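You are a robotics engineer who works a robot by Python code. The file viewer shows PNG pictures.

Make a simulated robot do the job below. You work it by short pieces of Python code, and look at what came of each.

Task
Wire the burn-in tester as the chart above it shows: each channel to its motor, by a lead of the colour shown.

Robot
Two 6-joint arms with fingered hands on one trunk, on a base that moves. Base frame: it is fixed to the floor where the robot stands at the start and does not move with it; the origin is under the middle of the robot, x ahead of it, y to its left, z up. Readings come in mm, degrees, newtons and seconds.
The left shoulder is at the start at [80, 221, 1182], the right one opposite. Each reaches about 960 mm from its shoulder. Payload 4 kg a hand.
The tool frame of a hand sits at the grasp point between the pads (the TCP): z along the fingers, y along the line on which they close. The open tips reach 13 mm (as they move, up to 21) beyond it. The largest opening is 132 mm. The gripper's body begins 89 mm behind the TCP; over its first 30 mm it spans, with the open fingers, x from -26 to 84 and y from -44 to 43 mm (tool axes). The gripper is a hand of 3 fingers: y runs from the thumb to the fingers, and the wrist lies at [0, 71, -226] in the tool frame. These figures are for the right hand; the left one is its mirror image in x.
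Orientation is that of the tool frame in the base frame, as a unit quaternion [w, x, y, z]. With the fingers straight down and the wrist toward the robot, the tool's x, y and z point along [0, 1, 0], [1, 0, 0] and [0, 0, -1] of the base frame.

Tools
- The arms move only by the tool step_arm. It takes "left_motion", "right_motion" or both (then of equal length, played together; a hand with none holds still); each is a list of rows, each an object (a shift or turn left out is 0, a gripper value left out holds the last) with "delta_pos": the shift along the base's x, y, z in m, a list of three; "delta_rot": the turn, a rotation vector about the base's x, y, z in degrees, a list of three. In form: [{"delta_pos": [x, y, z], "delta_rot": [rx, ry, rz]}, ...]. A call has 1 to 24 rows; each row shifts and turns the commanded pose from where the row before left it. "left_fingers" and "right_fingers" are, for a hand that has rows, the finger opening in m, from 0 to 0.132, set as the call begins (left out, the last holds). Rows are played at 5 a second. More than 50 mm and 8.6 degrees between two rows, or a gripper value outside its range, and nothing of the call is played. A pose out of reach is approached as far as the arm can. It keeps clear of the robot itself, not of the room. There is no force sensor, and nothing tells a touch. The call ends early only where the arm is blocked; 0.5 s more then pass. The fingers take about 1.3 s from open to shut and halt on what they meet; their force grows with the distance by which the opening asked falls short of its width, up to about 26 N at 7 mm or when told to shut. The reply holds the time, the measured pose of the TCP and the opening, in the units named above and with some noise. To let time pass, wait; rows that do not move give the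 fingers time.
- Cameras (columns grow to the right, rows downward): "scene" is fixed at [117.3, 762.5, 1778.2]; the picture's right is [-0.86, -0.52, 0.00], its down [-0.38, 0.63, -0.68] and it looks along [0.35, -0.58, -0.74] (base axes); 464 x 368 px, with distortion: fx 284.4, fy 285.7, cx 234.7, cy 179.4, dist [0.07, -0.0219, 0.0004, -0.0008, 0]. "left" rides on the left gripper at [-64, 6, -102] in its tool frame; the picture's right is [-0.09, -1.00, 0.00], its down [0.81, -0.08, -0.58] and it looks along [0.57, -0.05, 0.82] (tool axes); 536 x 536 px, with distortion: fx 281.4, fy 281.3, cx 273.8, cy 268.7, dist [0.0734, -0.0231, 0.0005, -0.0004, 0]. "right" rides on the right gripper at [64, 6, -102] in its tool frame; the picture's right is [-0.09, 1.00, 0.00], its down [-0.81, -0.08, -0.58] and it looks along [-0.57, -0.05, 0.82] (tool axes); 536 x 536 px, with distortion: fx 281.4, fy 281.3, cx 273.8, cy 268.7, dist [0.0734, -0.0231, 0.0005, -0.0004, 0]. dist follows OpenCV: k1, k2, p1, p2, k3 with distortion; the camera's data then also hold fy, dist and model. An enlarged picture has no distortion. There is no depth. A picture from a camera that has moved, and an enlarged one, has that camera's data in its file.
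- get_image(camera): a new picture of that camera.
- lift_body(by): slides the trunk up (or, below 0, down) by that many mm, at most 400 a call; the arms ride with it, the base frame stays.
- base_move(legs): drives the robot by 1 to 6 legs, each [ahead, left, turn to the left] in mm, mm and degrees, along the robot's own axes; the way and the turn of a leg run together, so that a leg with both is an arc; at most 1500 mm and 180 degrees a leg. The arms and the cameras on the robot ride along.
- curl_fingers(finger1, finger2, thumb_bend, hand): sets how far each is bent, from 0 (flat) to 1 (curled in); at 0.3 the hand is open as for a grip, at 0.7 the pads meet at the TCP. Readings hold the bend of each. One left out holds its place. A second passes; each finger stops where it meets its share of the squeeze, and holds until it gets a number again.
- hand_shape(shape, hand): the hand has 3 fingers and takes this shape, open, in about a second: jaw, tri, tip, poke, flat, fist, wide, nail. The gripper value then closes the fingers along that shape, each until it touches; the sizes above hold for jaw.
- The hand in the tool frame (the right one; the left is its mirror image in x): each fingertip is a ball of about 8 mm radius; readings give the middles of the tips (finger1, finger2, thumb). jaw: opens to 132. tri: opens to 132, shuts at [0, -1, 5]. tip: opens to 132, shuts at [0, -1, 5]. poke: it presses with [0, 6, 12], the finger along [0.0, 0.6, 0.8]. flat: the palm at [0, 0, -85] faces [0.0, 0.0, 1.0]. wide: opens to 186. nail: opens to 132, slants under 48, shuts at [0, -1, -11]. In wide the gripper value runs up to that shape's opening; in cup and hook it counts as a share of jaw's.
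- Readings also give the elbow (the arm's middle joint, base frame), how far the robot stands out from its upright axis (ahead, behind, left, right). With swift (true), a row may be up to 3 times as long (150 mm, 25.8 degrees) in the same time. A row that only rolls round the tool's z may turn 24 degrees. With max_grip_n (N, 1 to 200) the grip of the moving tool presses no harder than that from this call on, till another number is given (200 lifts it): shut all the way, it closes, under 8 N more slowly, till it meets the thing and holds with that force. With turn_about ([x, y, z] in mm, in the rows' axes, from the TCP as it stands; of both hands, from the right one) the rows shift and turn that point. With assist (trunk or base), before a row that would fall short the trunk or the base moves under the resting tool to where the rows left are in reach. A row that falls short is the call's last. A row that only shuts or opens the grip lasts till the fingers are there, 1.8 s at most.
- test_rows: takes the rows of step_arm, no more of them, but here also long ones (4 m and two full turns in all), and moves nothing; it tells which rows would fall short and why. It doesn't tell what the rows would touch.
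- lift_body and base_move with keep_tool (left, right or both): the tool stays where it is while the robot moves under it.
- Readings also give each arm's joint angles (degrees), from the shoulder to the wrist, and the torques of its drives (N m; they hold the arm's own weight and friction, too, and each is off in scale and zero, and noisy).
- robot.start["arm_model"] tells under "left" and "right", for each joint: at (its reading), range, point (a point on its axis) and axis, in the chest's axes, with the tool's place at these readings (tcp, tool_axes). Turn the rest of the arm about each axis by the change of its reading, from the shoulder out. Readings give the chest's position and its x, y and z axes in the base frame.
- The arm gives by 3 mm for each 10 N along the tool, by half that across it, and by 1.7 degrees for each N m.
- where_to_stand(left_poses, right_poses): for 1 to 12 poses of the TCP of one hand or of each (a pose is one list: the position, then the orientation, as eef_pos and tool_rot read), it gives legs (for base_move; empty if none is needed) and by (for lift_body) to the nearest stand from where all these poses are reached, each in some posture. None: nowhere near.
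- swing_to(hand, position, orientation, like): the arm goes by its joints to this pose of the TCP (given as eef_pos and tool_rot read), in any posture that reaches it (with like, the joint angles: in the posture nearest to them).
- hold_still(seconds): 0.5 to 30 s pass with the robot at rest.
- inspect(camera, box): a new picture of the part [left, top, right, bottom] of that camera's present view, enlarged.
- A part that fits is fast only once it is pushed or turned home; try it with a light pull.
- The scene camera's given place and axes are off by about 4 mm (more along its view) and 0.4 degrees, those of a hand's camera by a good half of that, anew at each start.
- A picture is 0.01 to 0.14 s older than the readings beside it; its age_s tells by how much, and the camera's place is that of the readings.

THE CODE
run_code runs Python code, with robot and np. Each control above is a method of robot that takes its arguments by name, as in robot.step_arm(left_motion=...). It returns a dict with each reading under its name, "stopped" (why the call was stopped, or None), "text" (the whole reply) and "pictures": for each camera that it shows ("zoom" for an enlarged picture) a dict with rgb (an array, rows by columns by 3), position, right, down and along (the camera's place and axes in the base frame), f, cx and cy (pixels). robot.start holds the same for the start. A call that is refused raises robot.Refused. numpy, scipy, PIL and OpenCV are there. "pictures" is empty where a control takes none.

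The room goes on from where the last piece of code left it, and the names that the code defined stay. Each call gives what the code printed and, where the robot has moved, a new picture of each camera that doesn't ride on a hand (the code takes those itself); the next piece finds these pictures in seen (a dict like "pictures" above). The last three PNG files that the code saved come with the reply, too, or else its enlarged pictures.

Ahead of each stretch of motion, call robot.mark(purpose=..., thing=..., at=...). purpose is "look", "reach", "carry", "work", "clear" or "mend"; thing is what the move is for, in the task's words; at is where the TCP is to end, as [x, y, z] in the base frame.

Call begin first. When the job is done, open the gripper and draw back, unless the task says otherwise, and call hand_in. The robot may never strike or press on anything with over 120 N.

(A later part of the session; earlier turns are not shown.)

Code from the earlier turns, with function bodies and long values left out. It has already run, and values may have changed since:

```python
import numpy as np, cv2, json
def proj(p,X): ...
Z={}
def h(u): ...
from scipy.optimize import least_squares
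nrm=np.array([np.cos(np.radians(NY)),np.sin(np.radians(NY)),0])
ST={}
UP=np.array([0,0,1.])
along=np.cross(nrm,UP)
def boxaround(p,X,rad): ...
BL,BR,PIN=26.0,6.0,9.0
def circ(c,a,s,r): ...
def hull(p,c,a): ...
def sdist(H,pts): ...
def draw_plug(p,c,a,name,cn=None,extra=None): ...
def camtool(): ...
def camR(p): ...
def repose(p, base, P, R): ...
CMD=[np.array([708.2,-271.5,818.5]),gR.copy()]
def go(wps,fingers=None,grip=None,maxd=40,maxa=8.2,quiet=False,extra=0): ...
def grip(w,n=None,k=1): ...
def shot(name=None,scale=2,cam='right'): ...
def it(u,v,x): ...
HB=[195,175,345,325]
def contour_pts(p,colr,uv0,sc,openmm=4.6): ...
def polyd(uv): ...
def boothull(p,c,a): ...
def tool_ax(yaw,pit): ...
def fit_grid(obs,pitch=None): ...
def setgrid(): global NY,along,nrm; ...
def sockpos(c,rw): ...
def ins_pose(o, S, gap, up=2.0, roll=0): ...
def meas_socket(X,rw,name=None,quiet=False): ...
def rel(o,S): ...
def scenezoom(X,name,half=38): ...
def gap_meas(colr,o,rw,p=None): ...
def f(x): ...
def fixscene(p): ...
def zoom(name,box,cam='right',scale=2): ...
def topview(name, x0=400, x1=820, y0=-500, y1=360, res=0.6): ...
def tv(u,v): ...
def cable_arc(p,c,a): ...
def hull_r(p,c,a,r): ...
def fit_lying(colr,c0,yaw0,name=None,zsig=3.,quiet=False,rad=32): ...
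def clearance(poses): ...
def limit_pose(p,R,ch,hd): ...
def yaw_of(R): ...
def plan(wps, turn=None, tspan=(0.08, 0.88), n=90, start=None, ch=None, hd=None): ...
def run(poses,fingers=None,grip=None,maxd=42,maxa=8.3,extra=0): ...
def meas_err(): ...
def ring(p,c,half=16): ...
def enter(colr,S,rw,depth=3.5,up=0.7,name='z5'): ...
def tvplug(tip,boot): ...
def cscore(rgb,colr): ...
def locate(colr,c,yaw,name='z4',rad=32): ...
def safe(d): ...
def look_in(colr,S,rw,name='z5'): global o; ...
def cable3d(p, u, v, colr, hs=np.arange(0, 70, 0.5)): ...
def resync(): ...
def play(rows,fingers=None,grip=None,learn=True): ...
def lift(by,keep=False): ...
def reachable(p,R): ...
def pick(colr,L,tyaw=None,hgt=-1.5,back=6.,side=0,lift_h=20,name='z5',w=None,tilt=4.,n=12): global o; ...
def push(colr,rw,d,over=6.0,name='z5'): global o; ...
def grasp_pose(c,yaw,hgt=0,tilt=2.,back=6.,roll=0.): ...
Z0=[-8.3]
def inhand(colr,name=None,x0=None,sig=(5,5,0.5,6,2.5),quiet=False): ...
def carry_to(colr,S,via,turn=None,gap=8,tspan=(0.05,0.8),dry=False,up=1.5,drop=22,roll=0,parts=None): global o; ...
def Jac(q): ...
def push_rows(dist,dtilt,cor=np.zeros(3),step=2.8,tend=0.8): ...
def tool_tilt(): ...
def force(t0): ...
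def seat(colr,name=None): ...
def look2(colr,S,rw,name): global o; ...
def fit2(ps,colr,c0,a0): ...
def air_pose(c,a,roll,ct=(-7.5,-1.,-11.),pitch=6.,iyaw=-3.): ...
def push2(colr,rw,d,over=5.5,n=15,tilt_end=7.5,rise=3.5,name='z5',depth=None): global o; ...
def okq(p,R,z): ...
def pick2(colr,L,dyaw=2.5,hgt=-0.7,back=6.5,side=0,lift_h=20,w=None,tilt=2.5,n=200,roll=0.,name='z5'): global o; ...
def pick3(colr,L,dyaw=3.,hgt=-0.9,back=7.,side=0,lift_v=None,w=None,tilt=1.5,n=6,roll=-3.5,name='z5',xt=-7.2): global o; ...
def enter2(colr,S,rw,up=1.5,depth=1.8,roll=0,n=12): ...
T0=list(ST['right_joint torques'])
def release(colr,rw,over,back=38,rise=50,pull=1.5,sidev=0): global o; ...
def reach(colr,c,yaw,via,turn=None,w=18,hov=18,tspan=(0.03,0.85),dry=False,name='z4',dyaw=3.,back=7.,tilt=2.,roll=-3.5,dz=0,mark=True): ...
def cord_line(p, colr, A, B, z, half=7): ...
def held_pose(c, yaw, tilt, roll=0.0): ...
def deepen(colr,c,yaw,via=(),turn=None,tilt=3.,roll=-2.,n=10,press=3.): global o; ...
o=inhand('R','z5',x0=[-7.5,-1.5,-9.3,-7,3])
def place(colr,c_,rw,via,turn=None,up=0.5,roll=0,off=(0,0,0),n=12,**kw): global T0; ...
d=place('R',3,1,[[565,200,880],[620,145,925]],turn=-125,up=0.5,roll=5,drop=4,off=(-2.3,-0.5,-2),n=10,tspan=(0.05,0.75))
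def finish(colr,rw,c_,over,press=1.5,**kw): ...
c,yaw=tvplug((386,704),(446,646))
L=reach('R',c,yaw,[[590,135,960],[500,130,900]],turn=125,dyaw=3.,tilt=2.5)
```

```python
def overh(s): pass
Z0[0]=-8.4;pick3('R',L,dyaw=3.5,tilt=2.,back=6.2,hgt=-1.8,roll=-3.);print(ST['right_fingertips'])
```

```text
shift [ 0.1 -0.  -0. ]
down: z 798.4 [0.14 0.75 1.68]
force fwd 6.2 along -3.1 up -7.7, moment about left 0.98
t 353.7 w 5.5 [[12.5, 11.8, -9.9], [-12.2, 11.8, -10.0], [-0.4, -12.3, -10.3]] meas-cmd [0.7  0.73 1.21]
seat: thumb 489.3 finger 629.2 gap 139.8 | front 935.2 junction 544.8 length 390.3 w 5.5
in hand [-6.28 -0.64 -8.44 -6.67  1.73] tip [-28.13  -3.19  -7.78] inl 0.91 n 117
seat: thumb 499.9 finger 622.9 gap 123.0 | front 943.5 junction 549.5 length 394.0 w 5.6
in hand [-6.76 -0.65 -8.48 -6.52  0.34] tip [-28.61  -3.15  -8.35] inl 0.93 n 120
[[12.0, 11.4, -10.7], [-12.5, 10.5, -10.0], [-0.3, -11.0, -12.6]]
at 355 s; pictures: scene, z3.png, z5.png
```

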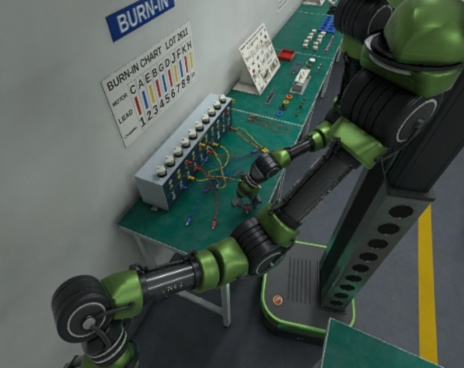

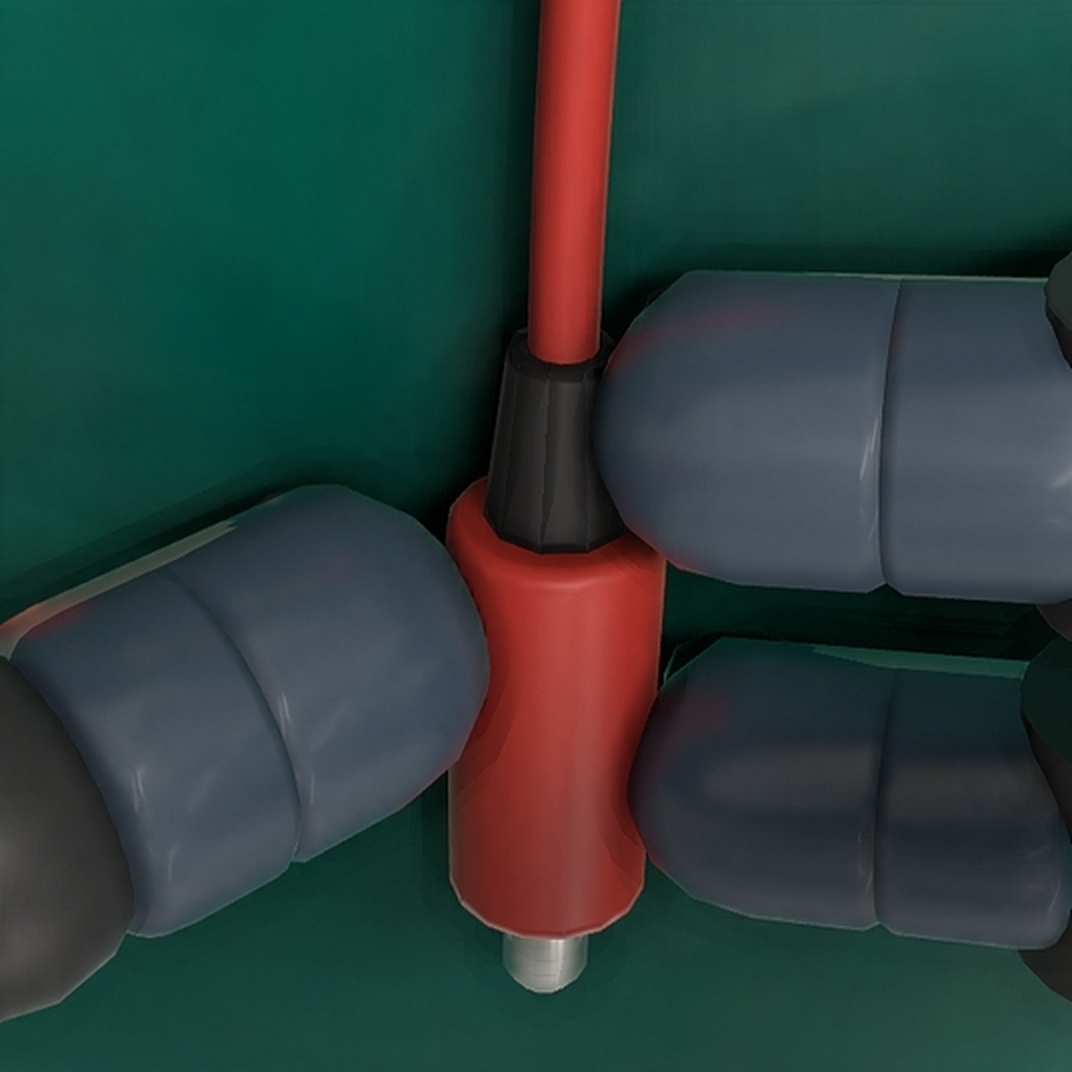

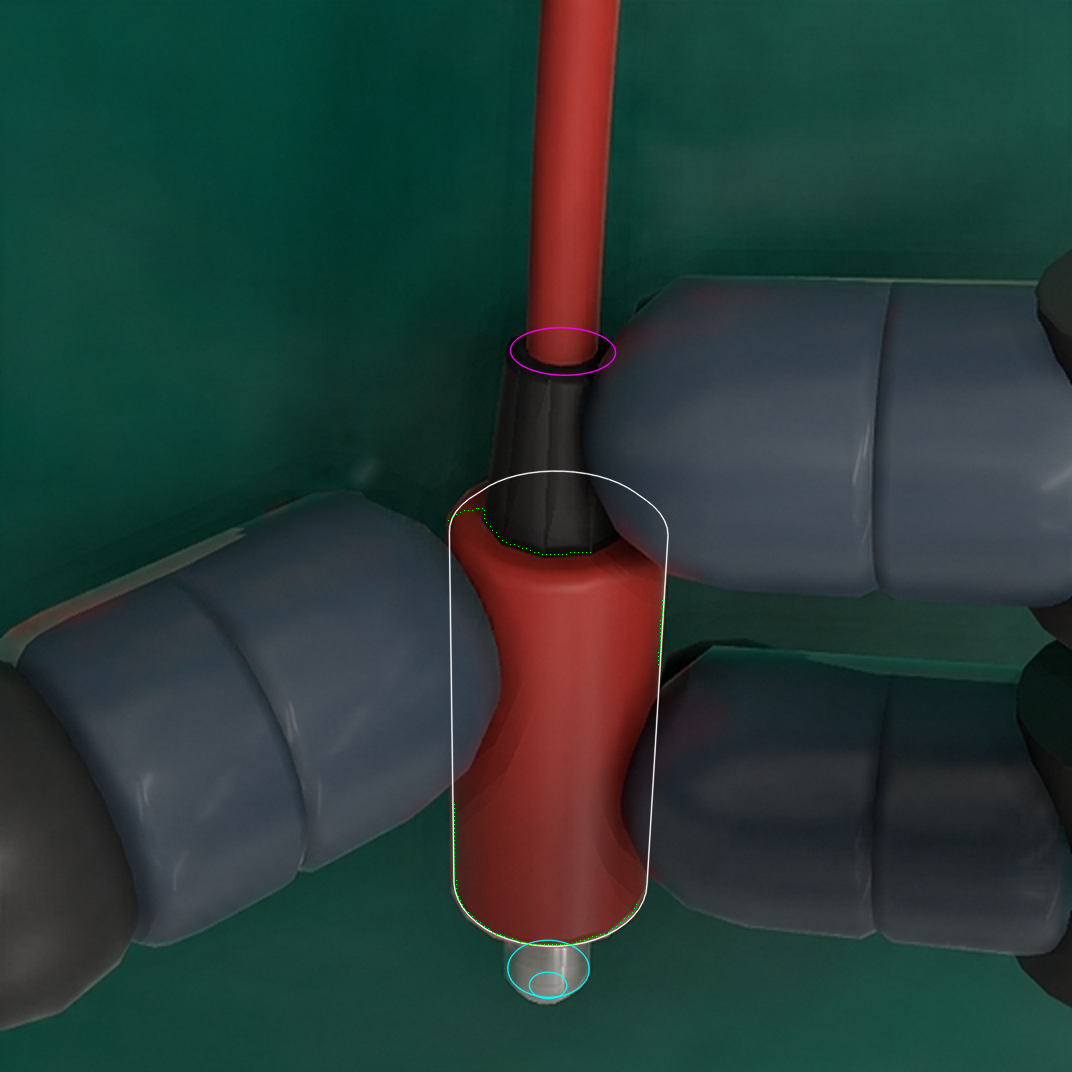

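```python
Z0[0]=-8.2
d=place('R',2,1,[[500,185,850],[565,228,875],[635,205,920]],turn=-125,up=0.5,roll=5,drop=2,off=(-2.,-0.3,0),n=10,tspan=(0.2,0.85))
```

```text
in hand [-6.92 -0.69 -8.27 -6.55  0.05] tip [-28.78  -3.2   -8.25] inl 0.93 n 119
plan: turn -125, margin 5 jump 2, most lean 6, end off 0.0, clearance 18, lowest 818 [ -25.   33.   58.  -32. -107.  -64.]
t 359.5 rows 22 [702.74 182.06 927.9 ] err [ 0.55  0.7  -1.15] w 5.4 [ -24.   33.   58.  -32. -106.  -65.] [0.19, 19.65, -0.42, 6.73, -0.3, -0.23, -0.22]
in hand [-6.81 -0.77 -8.4  -6.2  -2.25] tip [-28.67  -3.15  -9.27] inl 0.96 n 127
socket moved fwd -0.80 along 1.14 up 1.58  r 9.284 n 538  on plane: along 1.07 up 0.85
tip rel socket: fwd -7.33 along -1.09 up -0.56 axis yaw/pitch 7.7 2.8
seat: thumb 502.0 finger 619.1 gap 117.1 | front 946.2 junction 542.5 length 403.8 w 5.4
in hand [-3.63 -0.66 -8.16 -1.97 -2.42] tip [-25.59  -1.41  -9.09] inl 0.39 n 62
Traceback (most recent call last):
  File "code157", line 2, in <module>
    d=place('R',2,1,[[500,185,850],[565,228,875],[635,205,920]],turn=-125,up=0.5,roll=5,drop=2,off=(-2.,-0.3,0),n=10,tspan=(0.2,0.85))
  File "code152", line 8, in place
    S2,d=enter2(colr,S,rw,up=up,roll=roll,n=n);print('tilt',tool_tilt());seat(colr);return d
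         ~~~~~~^^^^^^^^^^^^^^^^^^^^^^^^^^^^^^^
  File "code138", line 3, in enter2
    S2,d=look2(colr,S,rw,'z4');seat(colr)
         ~~~~~^^^^^^^^^^^^^^^^
  File "code109", line 5, in look2
    zoom(name,HB);shot('r2');raise RuntimeError('plug not as expected in hand')
                             ^^^^^^^^^^^^^^^^^^^^^^^^^^^^^^^^^^^^^^^^^^^^^^^^^^
RuntimeError: plug not as expected in hand
at 361 s; pictures: scene, z2.png, z4.png, r2.png
```

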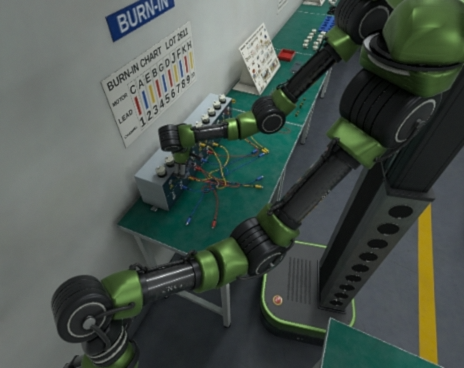

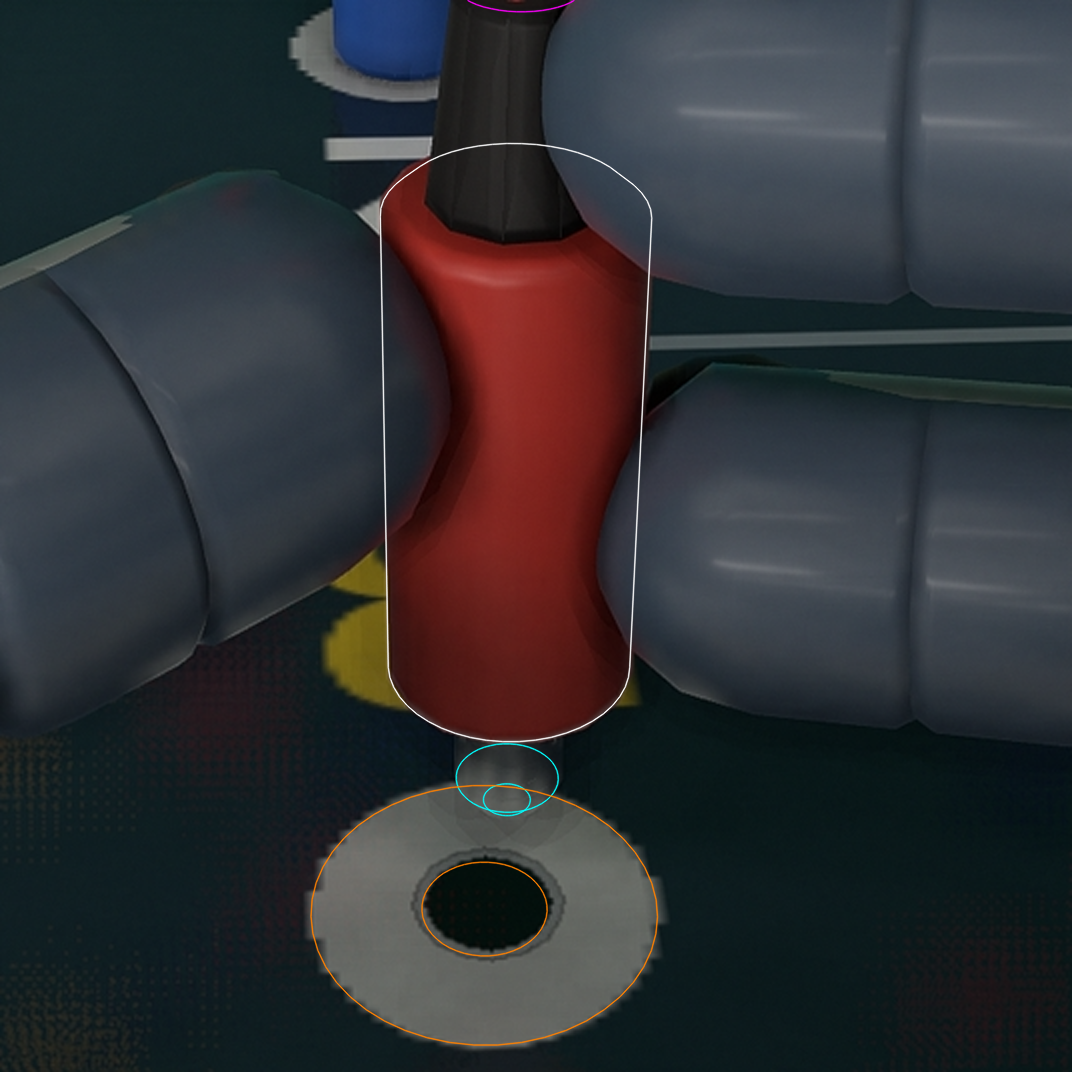

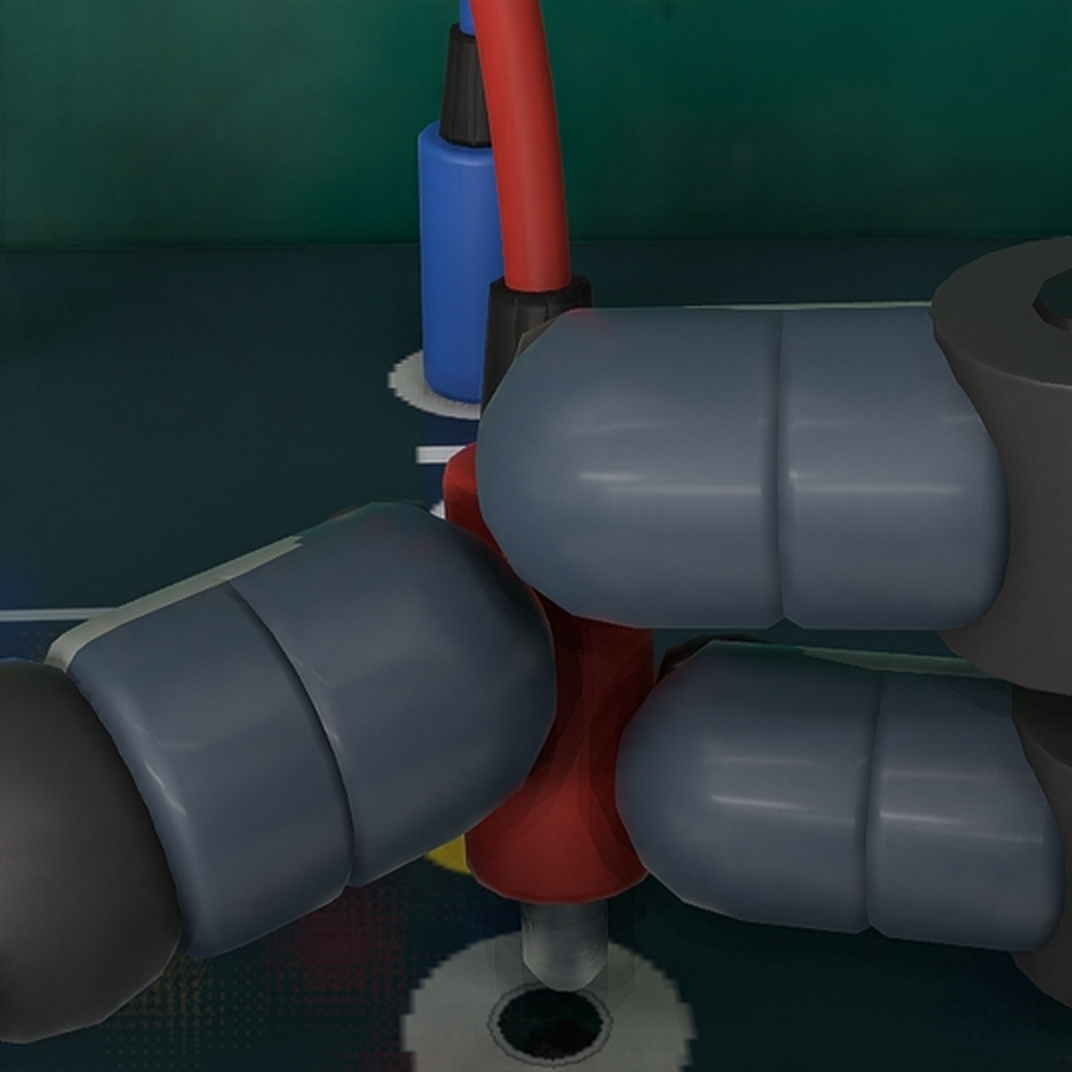

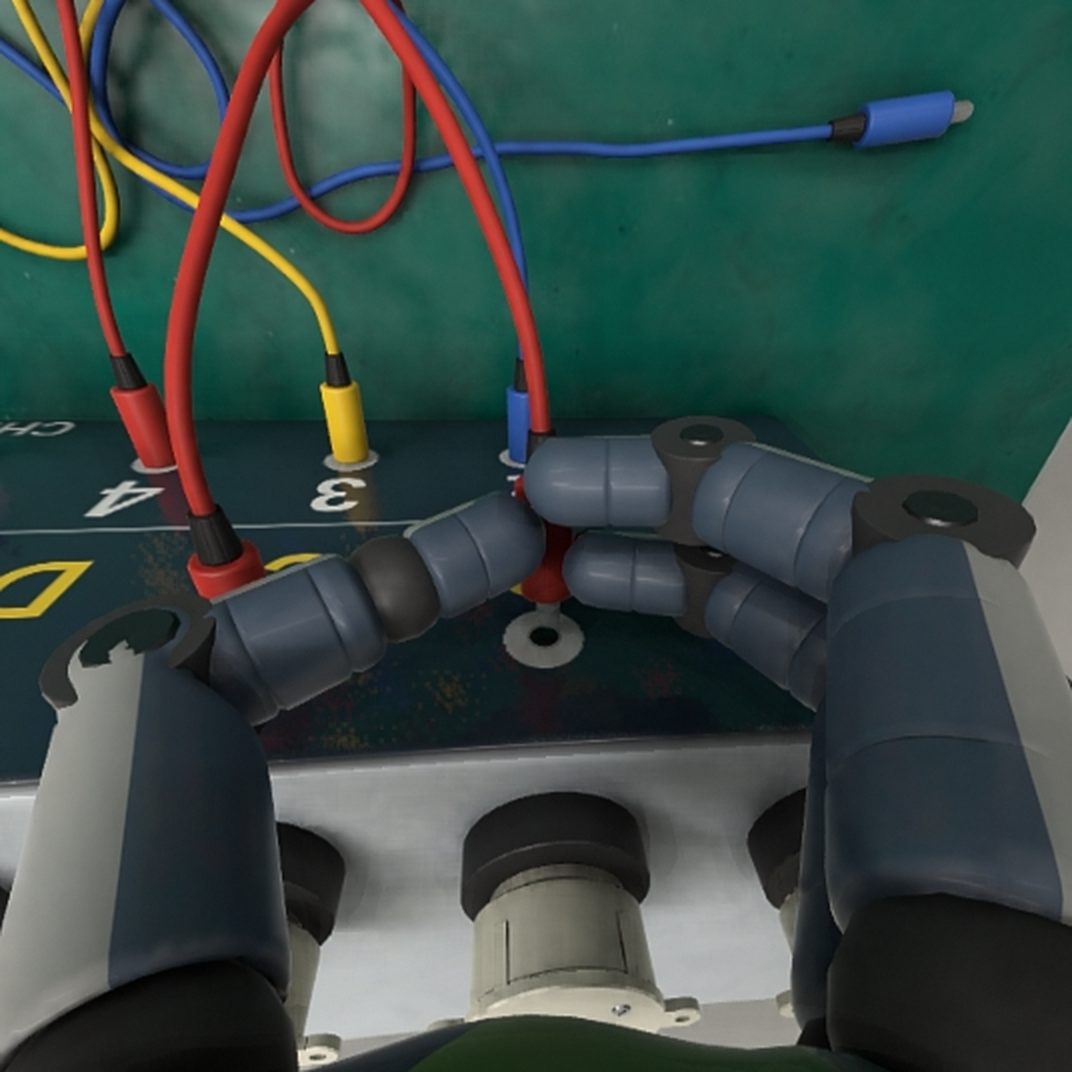

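```python
import inspect as _i
p=shot('z1'); q=zoom('z2',HB); scenezoom(sockpos(2,1)+20*nrm*0,'z3')
```

```text
at 361 s; pictures: z1.png, z2.png, z3.png
```

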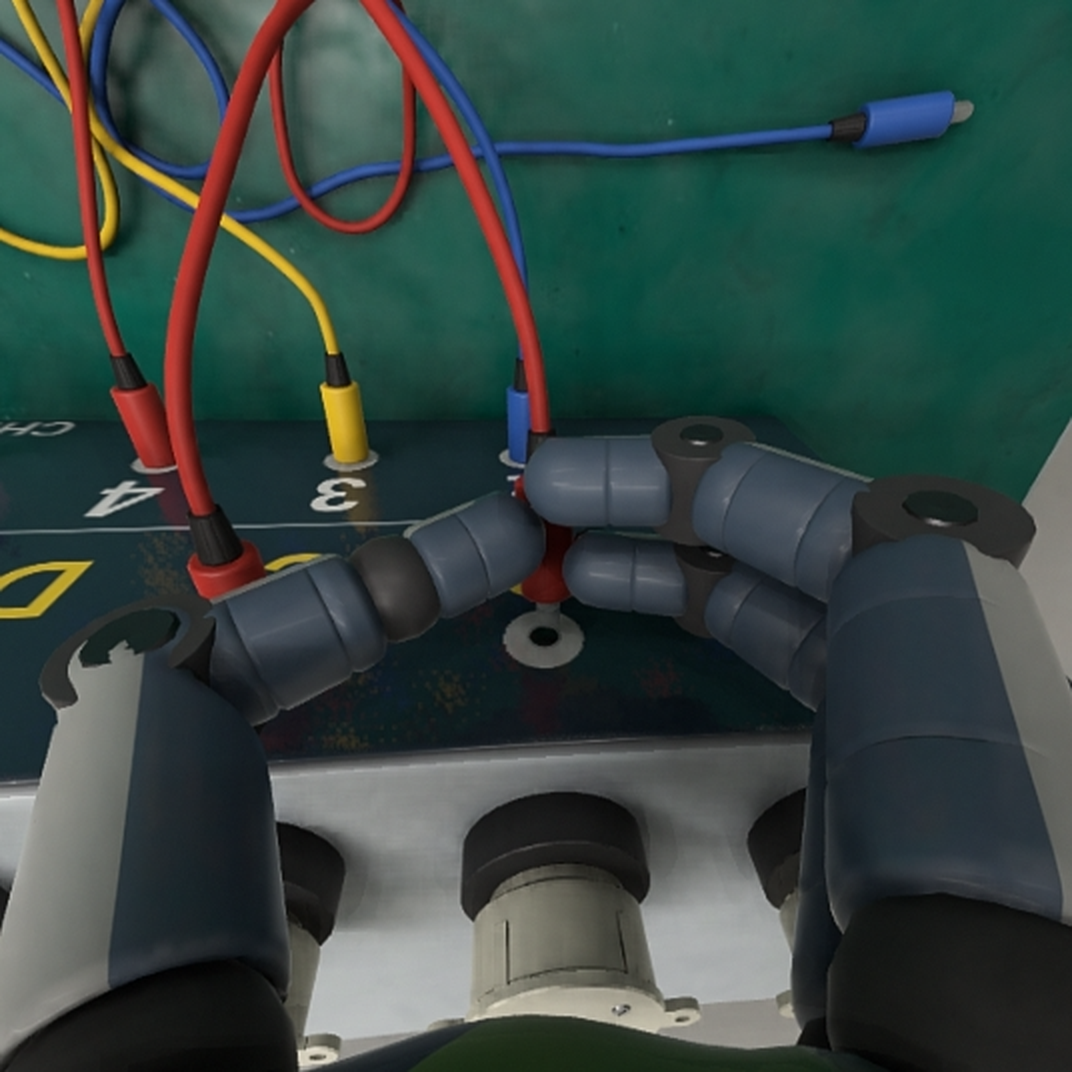

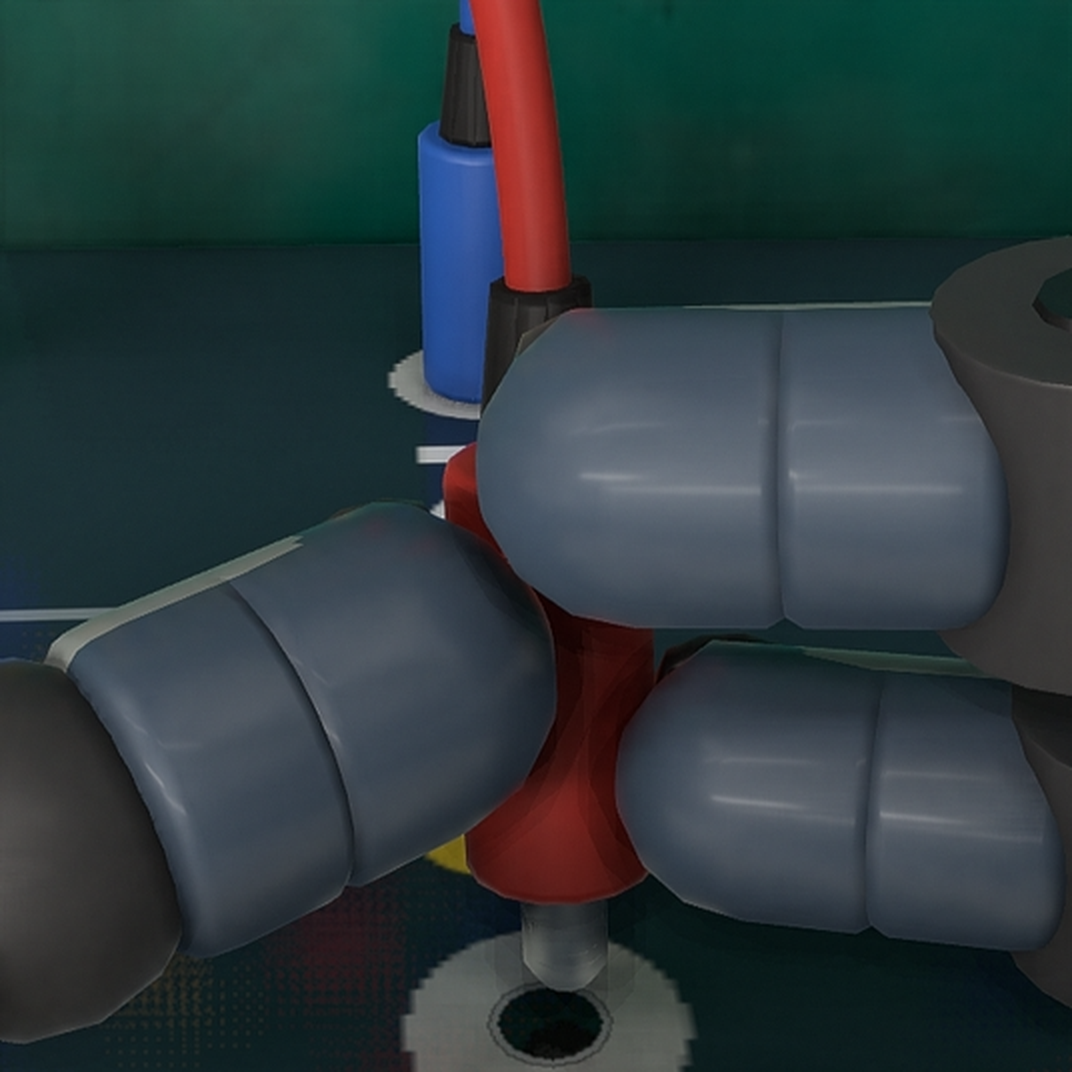

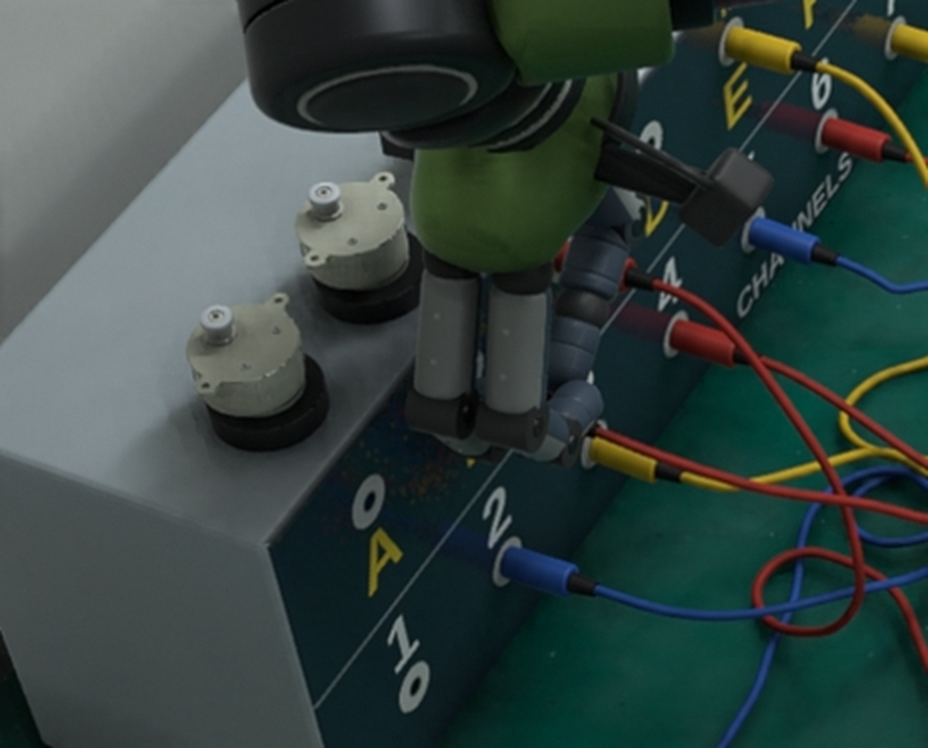

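```python
topview('top',res=0.55)
print({k:v for k,v in ST.items() if 'right' in k})
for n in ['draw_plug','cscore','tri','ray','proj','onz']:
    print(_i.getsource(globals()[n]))
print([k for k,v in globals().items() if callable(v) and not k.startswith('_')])
```

```text
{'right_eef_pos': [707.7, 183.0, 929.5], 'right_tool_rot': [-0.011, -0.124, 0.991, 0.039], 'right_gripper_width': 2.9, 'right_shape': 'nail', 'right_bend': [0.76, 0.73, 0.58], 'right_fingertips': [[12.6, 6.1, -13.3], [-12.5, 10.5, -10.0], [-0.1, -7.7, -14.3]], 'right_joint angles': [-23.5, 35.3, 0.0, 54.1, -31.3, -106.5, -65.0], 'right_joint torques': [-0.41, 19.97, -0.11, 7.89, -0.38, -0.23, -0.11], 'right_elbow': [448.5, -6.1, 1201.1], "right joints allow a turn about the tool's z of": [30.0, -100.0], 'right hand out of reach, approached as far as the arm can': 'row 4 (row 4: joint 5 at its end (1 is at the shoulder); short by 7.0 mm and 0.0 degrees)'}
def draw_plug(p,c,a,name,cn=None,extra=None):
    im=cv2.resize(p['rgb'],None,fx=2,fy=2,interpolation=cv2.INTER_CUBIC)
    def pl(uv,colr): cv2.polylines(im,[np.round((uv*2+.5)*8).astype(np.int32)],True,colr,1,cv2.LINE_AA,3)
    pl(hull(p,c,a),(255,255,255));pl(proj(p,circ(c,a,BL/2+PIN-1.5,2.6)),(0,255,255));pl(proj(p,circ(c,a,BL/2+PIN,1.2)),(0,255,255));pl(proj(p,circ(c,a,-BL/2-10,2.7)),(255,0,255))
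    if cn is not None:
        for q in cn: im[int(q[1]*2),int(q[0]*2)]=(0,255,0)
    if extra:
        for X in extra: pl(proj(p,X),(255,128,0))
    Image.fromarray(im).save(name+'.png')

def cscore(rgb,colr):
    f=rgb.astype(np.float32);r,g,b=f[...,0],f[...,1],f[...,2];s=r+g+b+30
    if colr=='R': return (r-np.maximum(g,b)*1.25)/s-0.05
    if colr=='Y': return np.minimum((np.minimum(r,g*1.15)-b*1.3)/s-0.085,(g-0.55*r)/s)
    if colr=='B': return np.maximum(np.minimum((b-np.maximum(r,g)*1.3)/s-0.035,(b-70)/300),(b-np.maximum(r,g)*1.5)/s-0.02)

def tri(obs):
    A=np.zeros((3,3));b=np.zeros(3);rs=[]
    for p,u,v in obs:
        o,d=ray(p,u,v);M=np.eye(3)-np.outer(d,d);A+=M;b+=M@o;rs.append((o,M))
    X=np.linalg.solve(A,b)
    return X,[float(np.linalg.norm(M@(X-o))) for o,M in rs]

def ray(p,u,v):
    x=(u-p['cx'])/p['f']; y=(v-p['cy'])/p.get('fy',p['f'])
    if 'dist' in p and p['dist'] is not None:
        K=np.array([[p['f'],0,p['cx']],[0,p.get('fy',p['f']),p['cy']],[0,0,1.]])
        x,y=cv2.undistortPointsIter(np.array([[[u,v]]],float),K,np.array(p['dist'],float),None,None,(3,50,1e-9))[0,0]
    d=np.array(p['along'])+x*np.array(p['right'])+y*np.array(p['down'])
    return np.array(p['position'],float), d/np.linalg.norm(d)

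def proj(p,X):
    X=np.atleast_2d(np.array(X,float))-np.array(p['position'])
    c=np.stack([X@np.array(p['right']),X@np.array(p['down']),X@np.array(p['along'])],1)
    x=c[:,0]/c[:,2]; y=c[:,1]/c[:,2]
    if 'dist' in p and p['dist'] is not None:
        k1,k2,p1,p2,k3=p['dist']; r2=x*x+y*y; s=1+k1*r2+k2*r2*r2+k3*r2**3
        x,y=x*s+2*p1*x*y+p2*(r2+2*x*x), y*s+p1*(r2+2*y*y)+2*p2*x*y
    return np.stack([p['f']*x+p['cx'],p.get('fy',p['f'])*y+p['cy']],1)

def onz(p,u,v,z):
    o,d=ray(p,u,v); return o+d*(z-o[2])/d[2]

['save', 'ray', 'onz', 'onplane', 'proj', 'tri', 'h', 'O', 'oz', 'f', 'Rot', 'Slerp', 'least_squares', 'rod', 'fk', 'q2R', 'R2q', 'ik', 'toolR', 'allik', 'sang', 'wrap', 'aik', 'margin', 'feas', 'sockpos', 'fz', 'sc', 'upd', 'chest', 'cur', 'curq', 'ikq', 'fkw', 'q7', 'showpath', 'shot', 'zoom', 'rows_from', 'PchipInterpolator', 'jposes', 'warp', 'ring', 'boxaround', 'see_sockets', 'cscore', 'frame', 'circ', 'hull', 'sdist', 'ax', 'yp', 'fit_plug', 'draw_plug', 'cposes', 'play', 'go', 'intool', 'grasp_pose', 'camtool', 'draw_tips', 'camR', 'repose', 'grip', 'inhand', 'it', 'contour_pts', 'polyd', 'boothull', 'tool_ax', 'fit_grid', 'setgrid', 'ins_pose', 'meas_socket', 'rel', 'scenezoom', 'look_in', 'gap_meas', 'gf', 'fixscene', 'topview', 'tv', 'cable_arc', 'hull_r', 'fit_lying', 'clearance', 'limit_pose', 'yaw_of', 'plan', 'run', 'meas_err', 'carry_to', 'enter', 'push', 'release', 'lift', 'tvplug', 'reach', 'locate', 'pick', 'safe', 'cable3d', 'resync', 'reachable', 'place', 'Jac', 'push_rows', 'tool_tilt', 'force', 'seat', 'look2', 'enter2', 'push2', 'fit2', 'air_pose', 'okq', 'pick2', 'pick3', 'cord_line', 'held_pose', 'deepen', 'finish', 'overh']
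at 361 s; pictures: top.png
```

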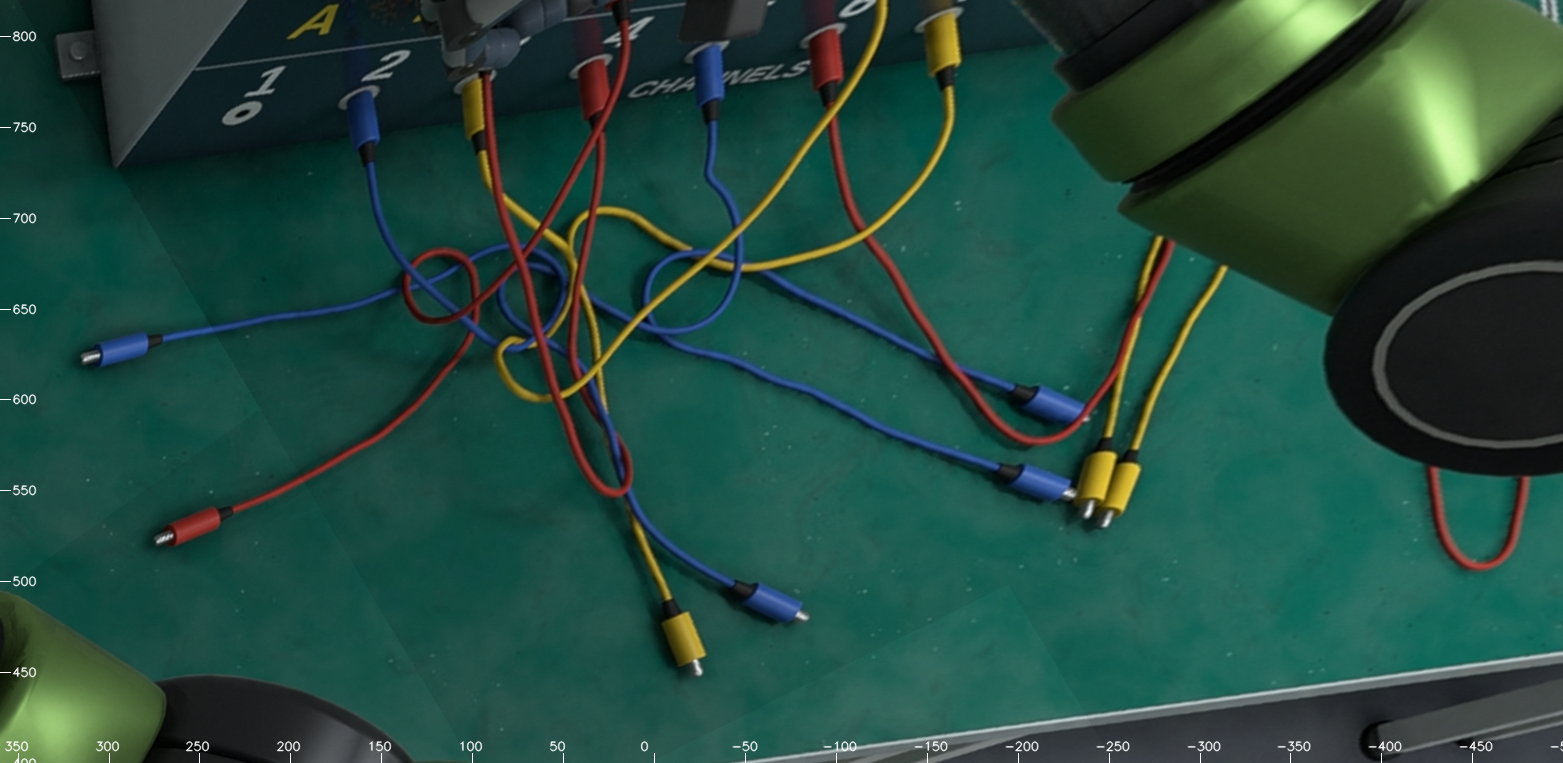

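```python
print(PIN,BR)
pl=shot('z1',cam='left')
print(pl['position'],pl['along'],proj(pl,CMD[0]))
p=zoom('z2',[235,205,305,275]); p2=zoom('z3',[235,265,305,335])
```

```text
9.0 6.0
[ 386.4  732.1 1168. ] [-0.11  0.83 -0.54] [[271.54 727.4 ]]
at 361 s; pictures: z1.png, z2.png, z3.png
```

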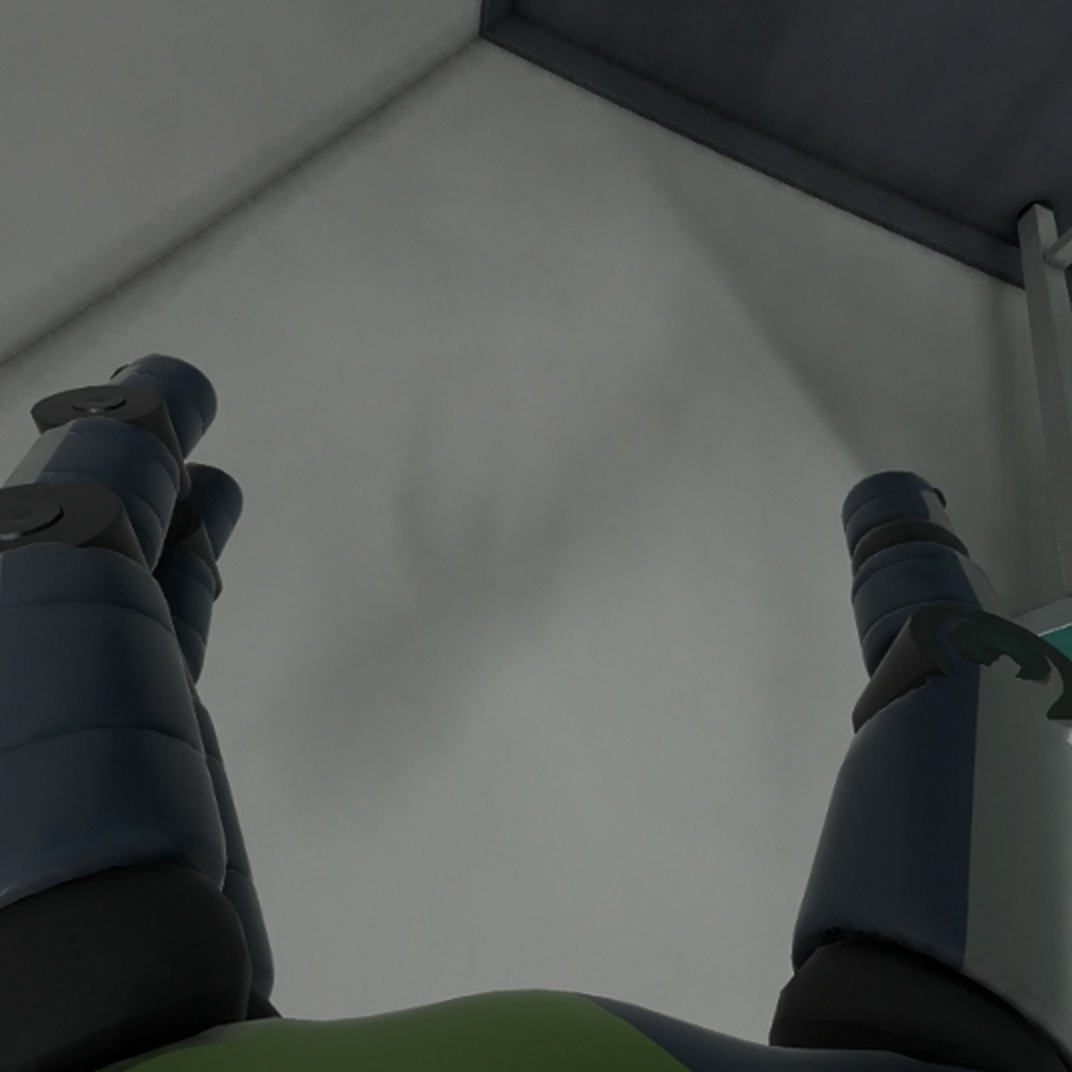

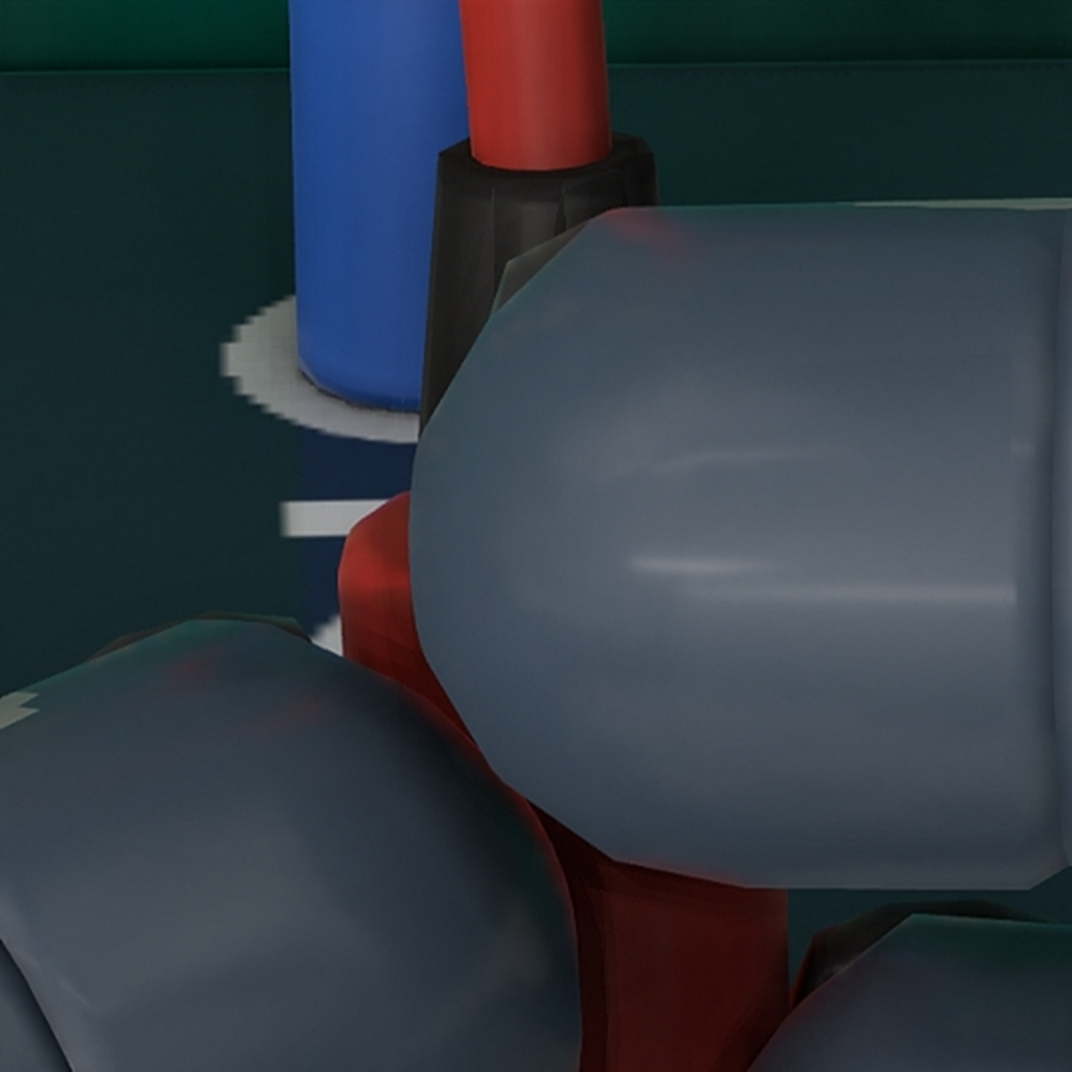

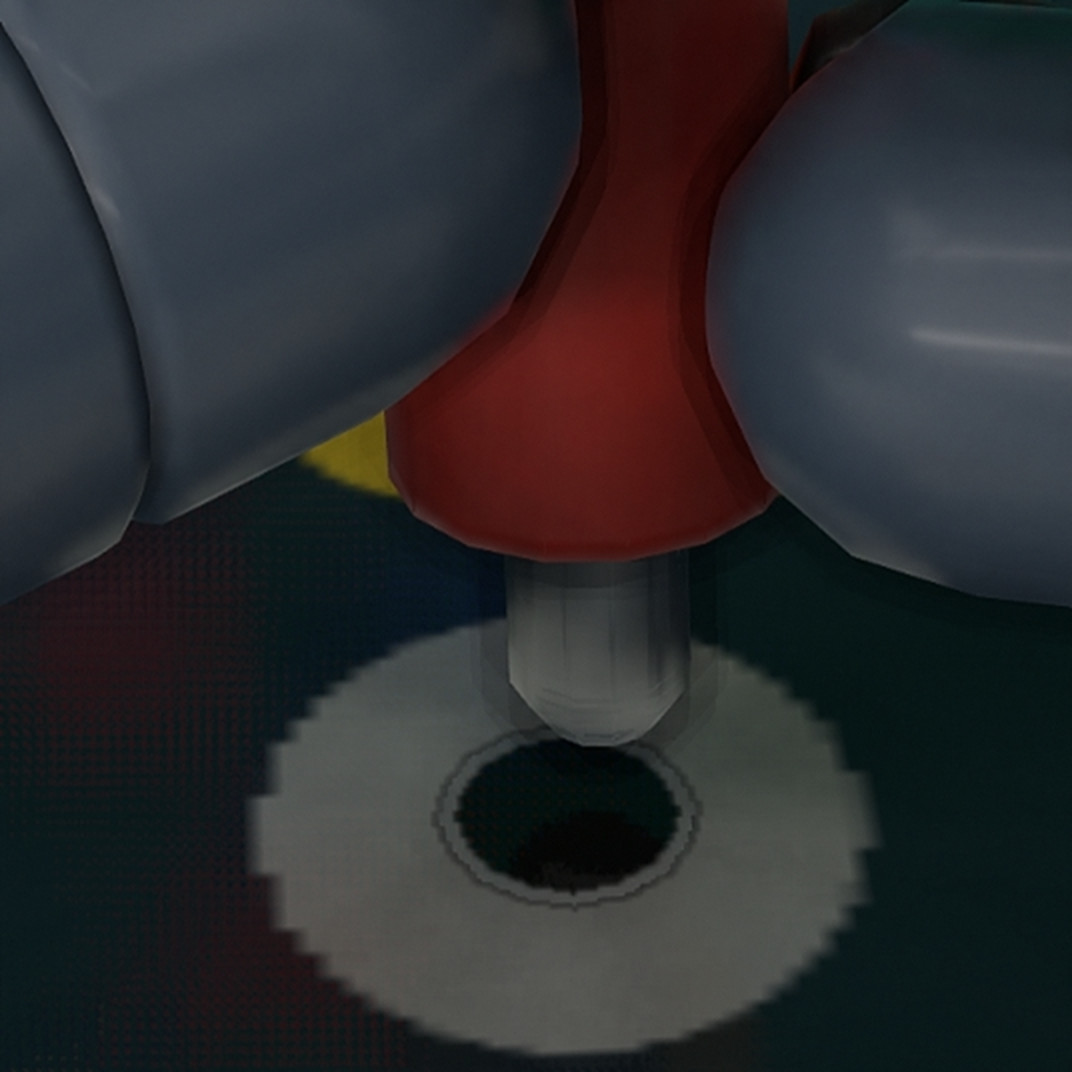

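```python
def chull(p,X):
    uv=proj(p,X);return uv[cv2.convexHull(uv.astype(np.float32),returnPoints=False)[:,0]]
def pinhull(p,c,a): return chull(p,np.vstack([circ(c,a,BL/2,2.6),circ(c,a,BL/2+PIN-1.5,2.6),circ(c,a,BL/2+PIN,1.2)]))
def bhull(p,c,a): return chull(p,np.vstack([circ(c,a,-BL/2,3.7),circ(c,a,-BL/2-10,2.7)]))
def fitpts(obs,x0):
    P,R=CMD
    def f(x):
        c,a=P+R@x[:3],R@tool_ax(x[3],x[4]);out=[]
        for p,kind,pts in obs:
            pts=np.array([[h(u),h(v)] for u,v in pts]);sc=np.linalg.norm(c-p['position'])/p['f']
            out.append(sdist({'b':hull,'p':pinhull,'t':bhull}[kind](p,c,a),pts)*sc)
        return np.concatenate(out)
    s=least_squares(lambda y:f(y-100),np.array(x0)+100.,diff_step=1e-4);x=s.x-100
    print('fit',x,'res',f(x).round(2),'sd',np.sqrt(np.diag(np.linalg.inv(s.jac.T@s.jac)))*0.08)
    at=tool_ax(x[3],x[4]);return dict(x=x,c=P+R@x[:3],a=R@at,ct=x[:3],at=at,tipt=x[:3]+at*(BL/2+PIN),inl=1.)
obs=[(Z['z3'],'b',[(387,420),(388,470),(410,512),(470,546),(550,560),(630,560),(700,543),(760,512),(787,20),(789,80)]),
     (Z['z3'],'p',[(508,570),(510,670),(689,560),(690,670),(600,746),(545,725),(655,725)]),
     (Z['z2'],'b',[(339,580),(342,650),(350,533),(400,495),(788,900),(789,980)]),
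     (Z['z2'],'t',[(440,155),(653,155),(420,425),(468,138),(640,137),(657,200)])]
ol=fitpts(obs,[-7,-1,-3,-3,-15])
draw_plug(zoom(None,HB),ol['c'],ol['a'],'z4')
S=sockpos(2,1)-2.8*nrm+0.8*along+1.6*UP
m=meas_socket(S,1); d=rel(ol,m[0]); d=rel(ol,m[1]); print(tool_tilt())
```

```text
fit [ -6.54  -0.63  -4.19  -3.21 -12.18] res [-0.05  0.   -0.03  0.   -0.02  0.03 -0.02 -0.06 -0.04 -0.02  0.01  0.09  0.12  0.05 -0.05  0.06  0.06  0.    0.04  0.07  0.02  0.01 -0.01 -0.03  0.11  0.15
 -0.08 -0.04  0.06] sd [0.13 0.02 0.2  0.08 0.46]
socket moved fwd -0.50 along 0.12 up 0.50  r 9.261 n 533  on plane: along 0.07 up -0.03
tip rel socket: fwd -3.10 along -1.34 up -0.83 axis yaw/pitch 9.7 10.6
tip rel socket: fwd -3.61 along -1.30 up -0.30 axis yaw/pitch 9.7 10.6
-1.7546874550198788
at 361 s; pictures: z4.png
```

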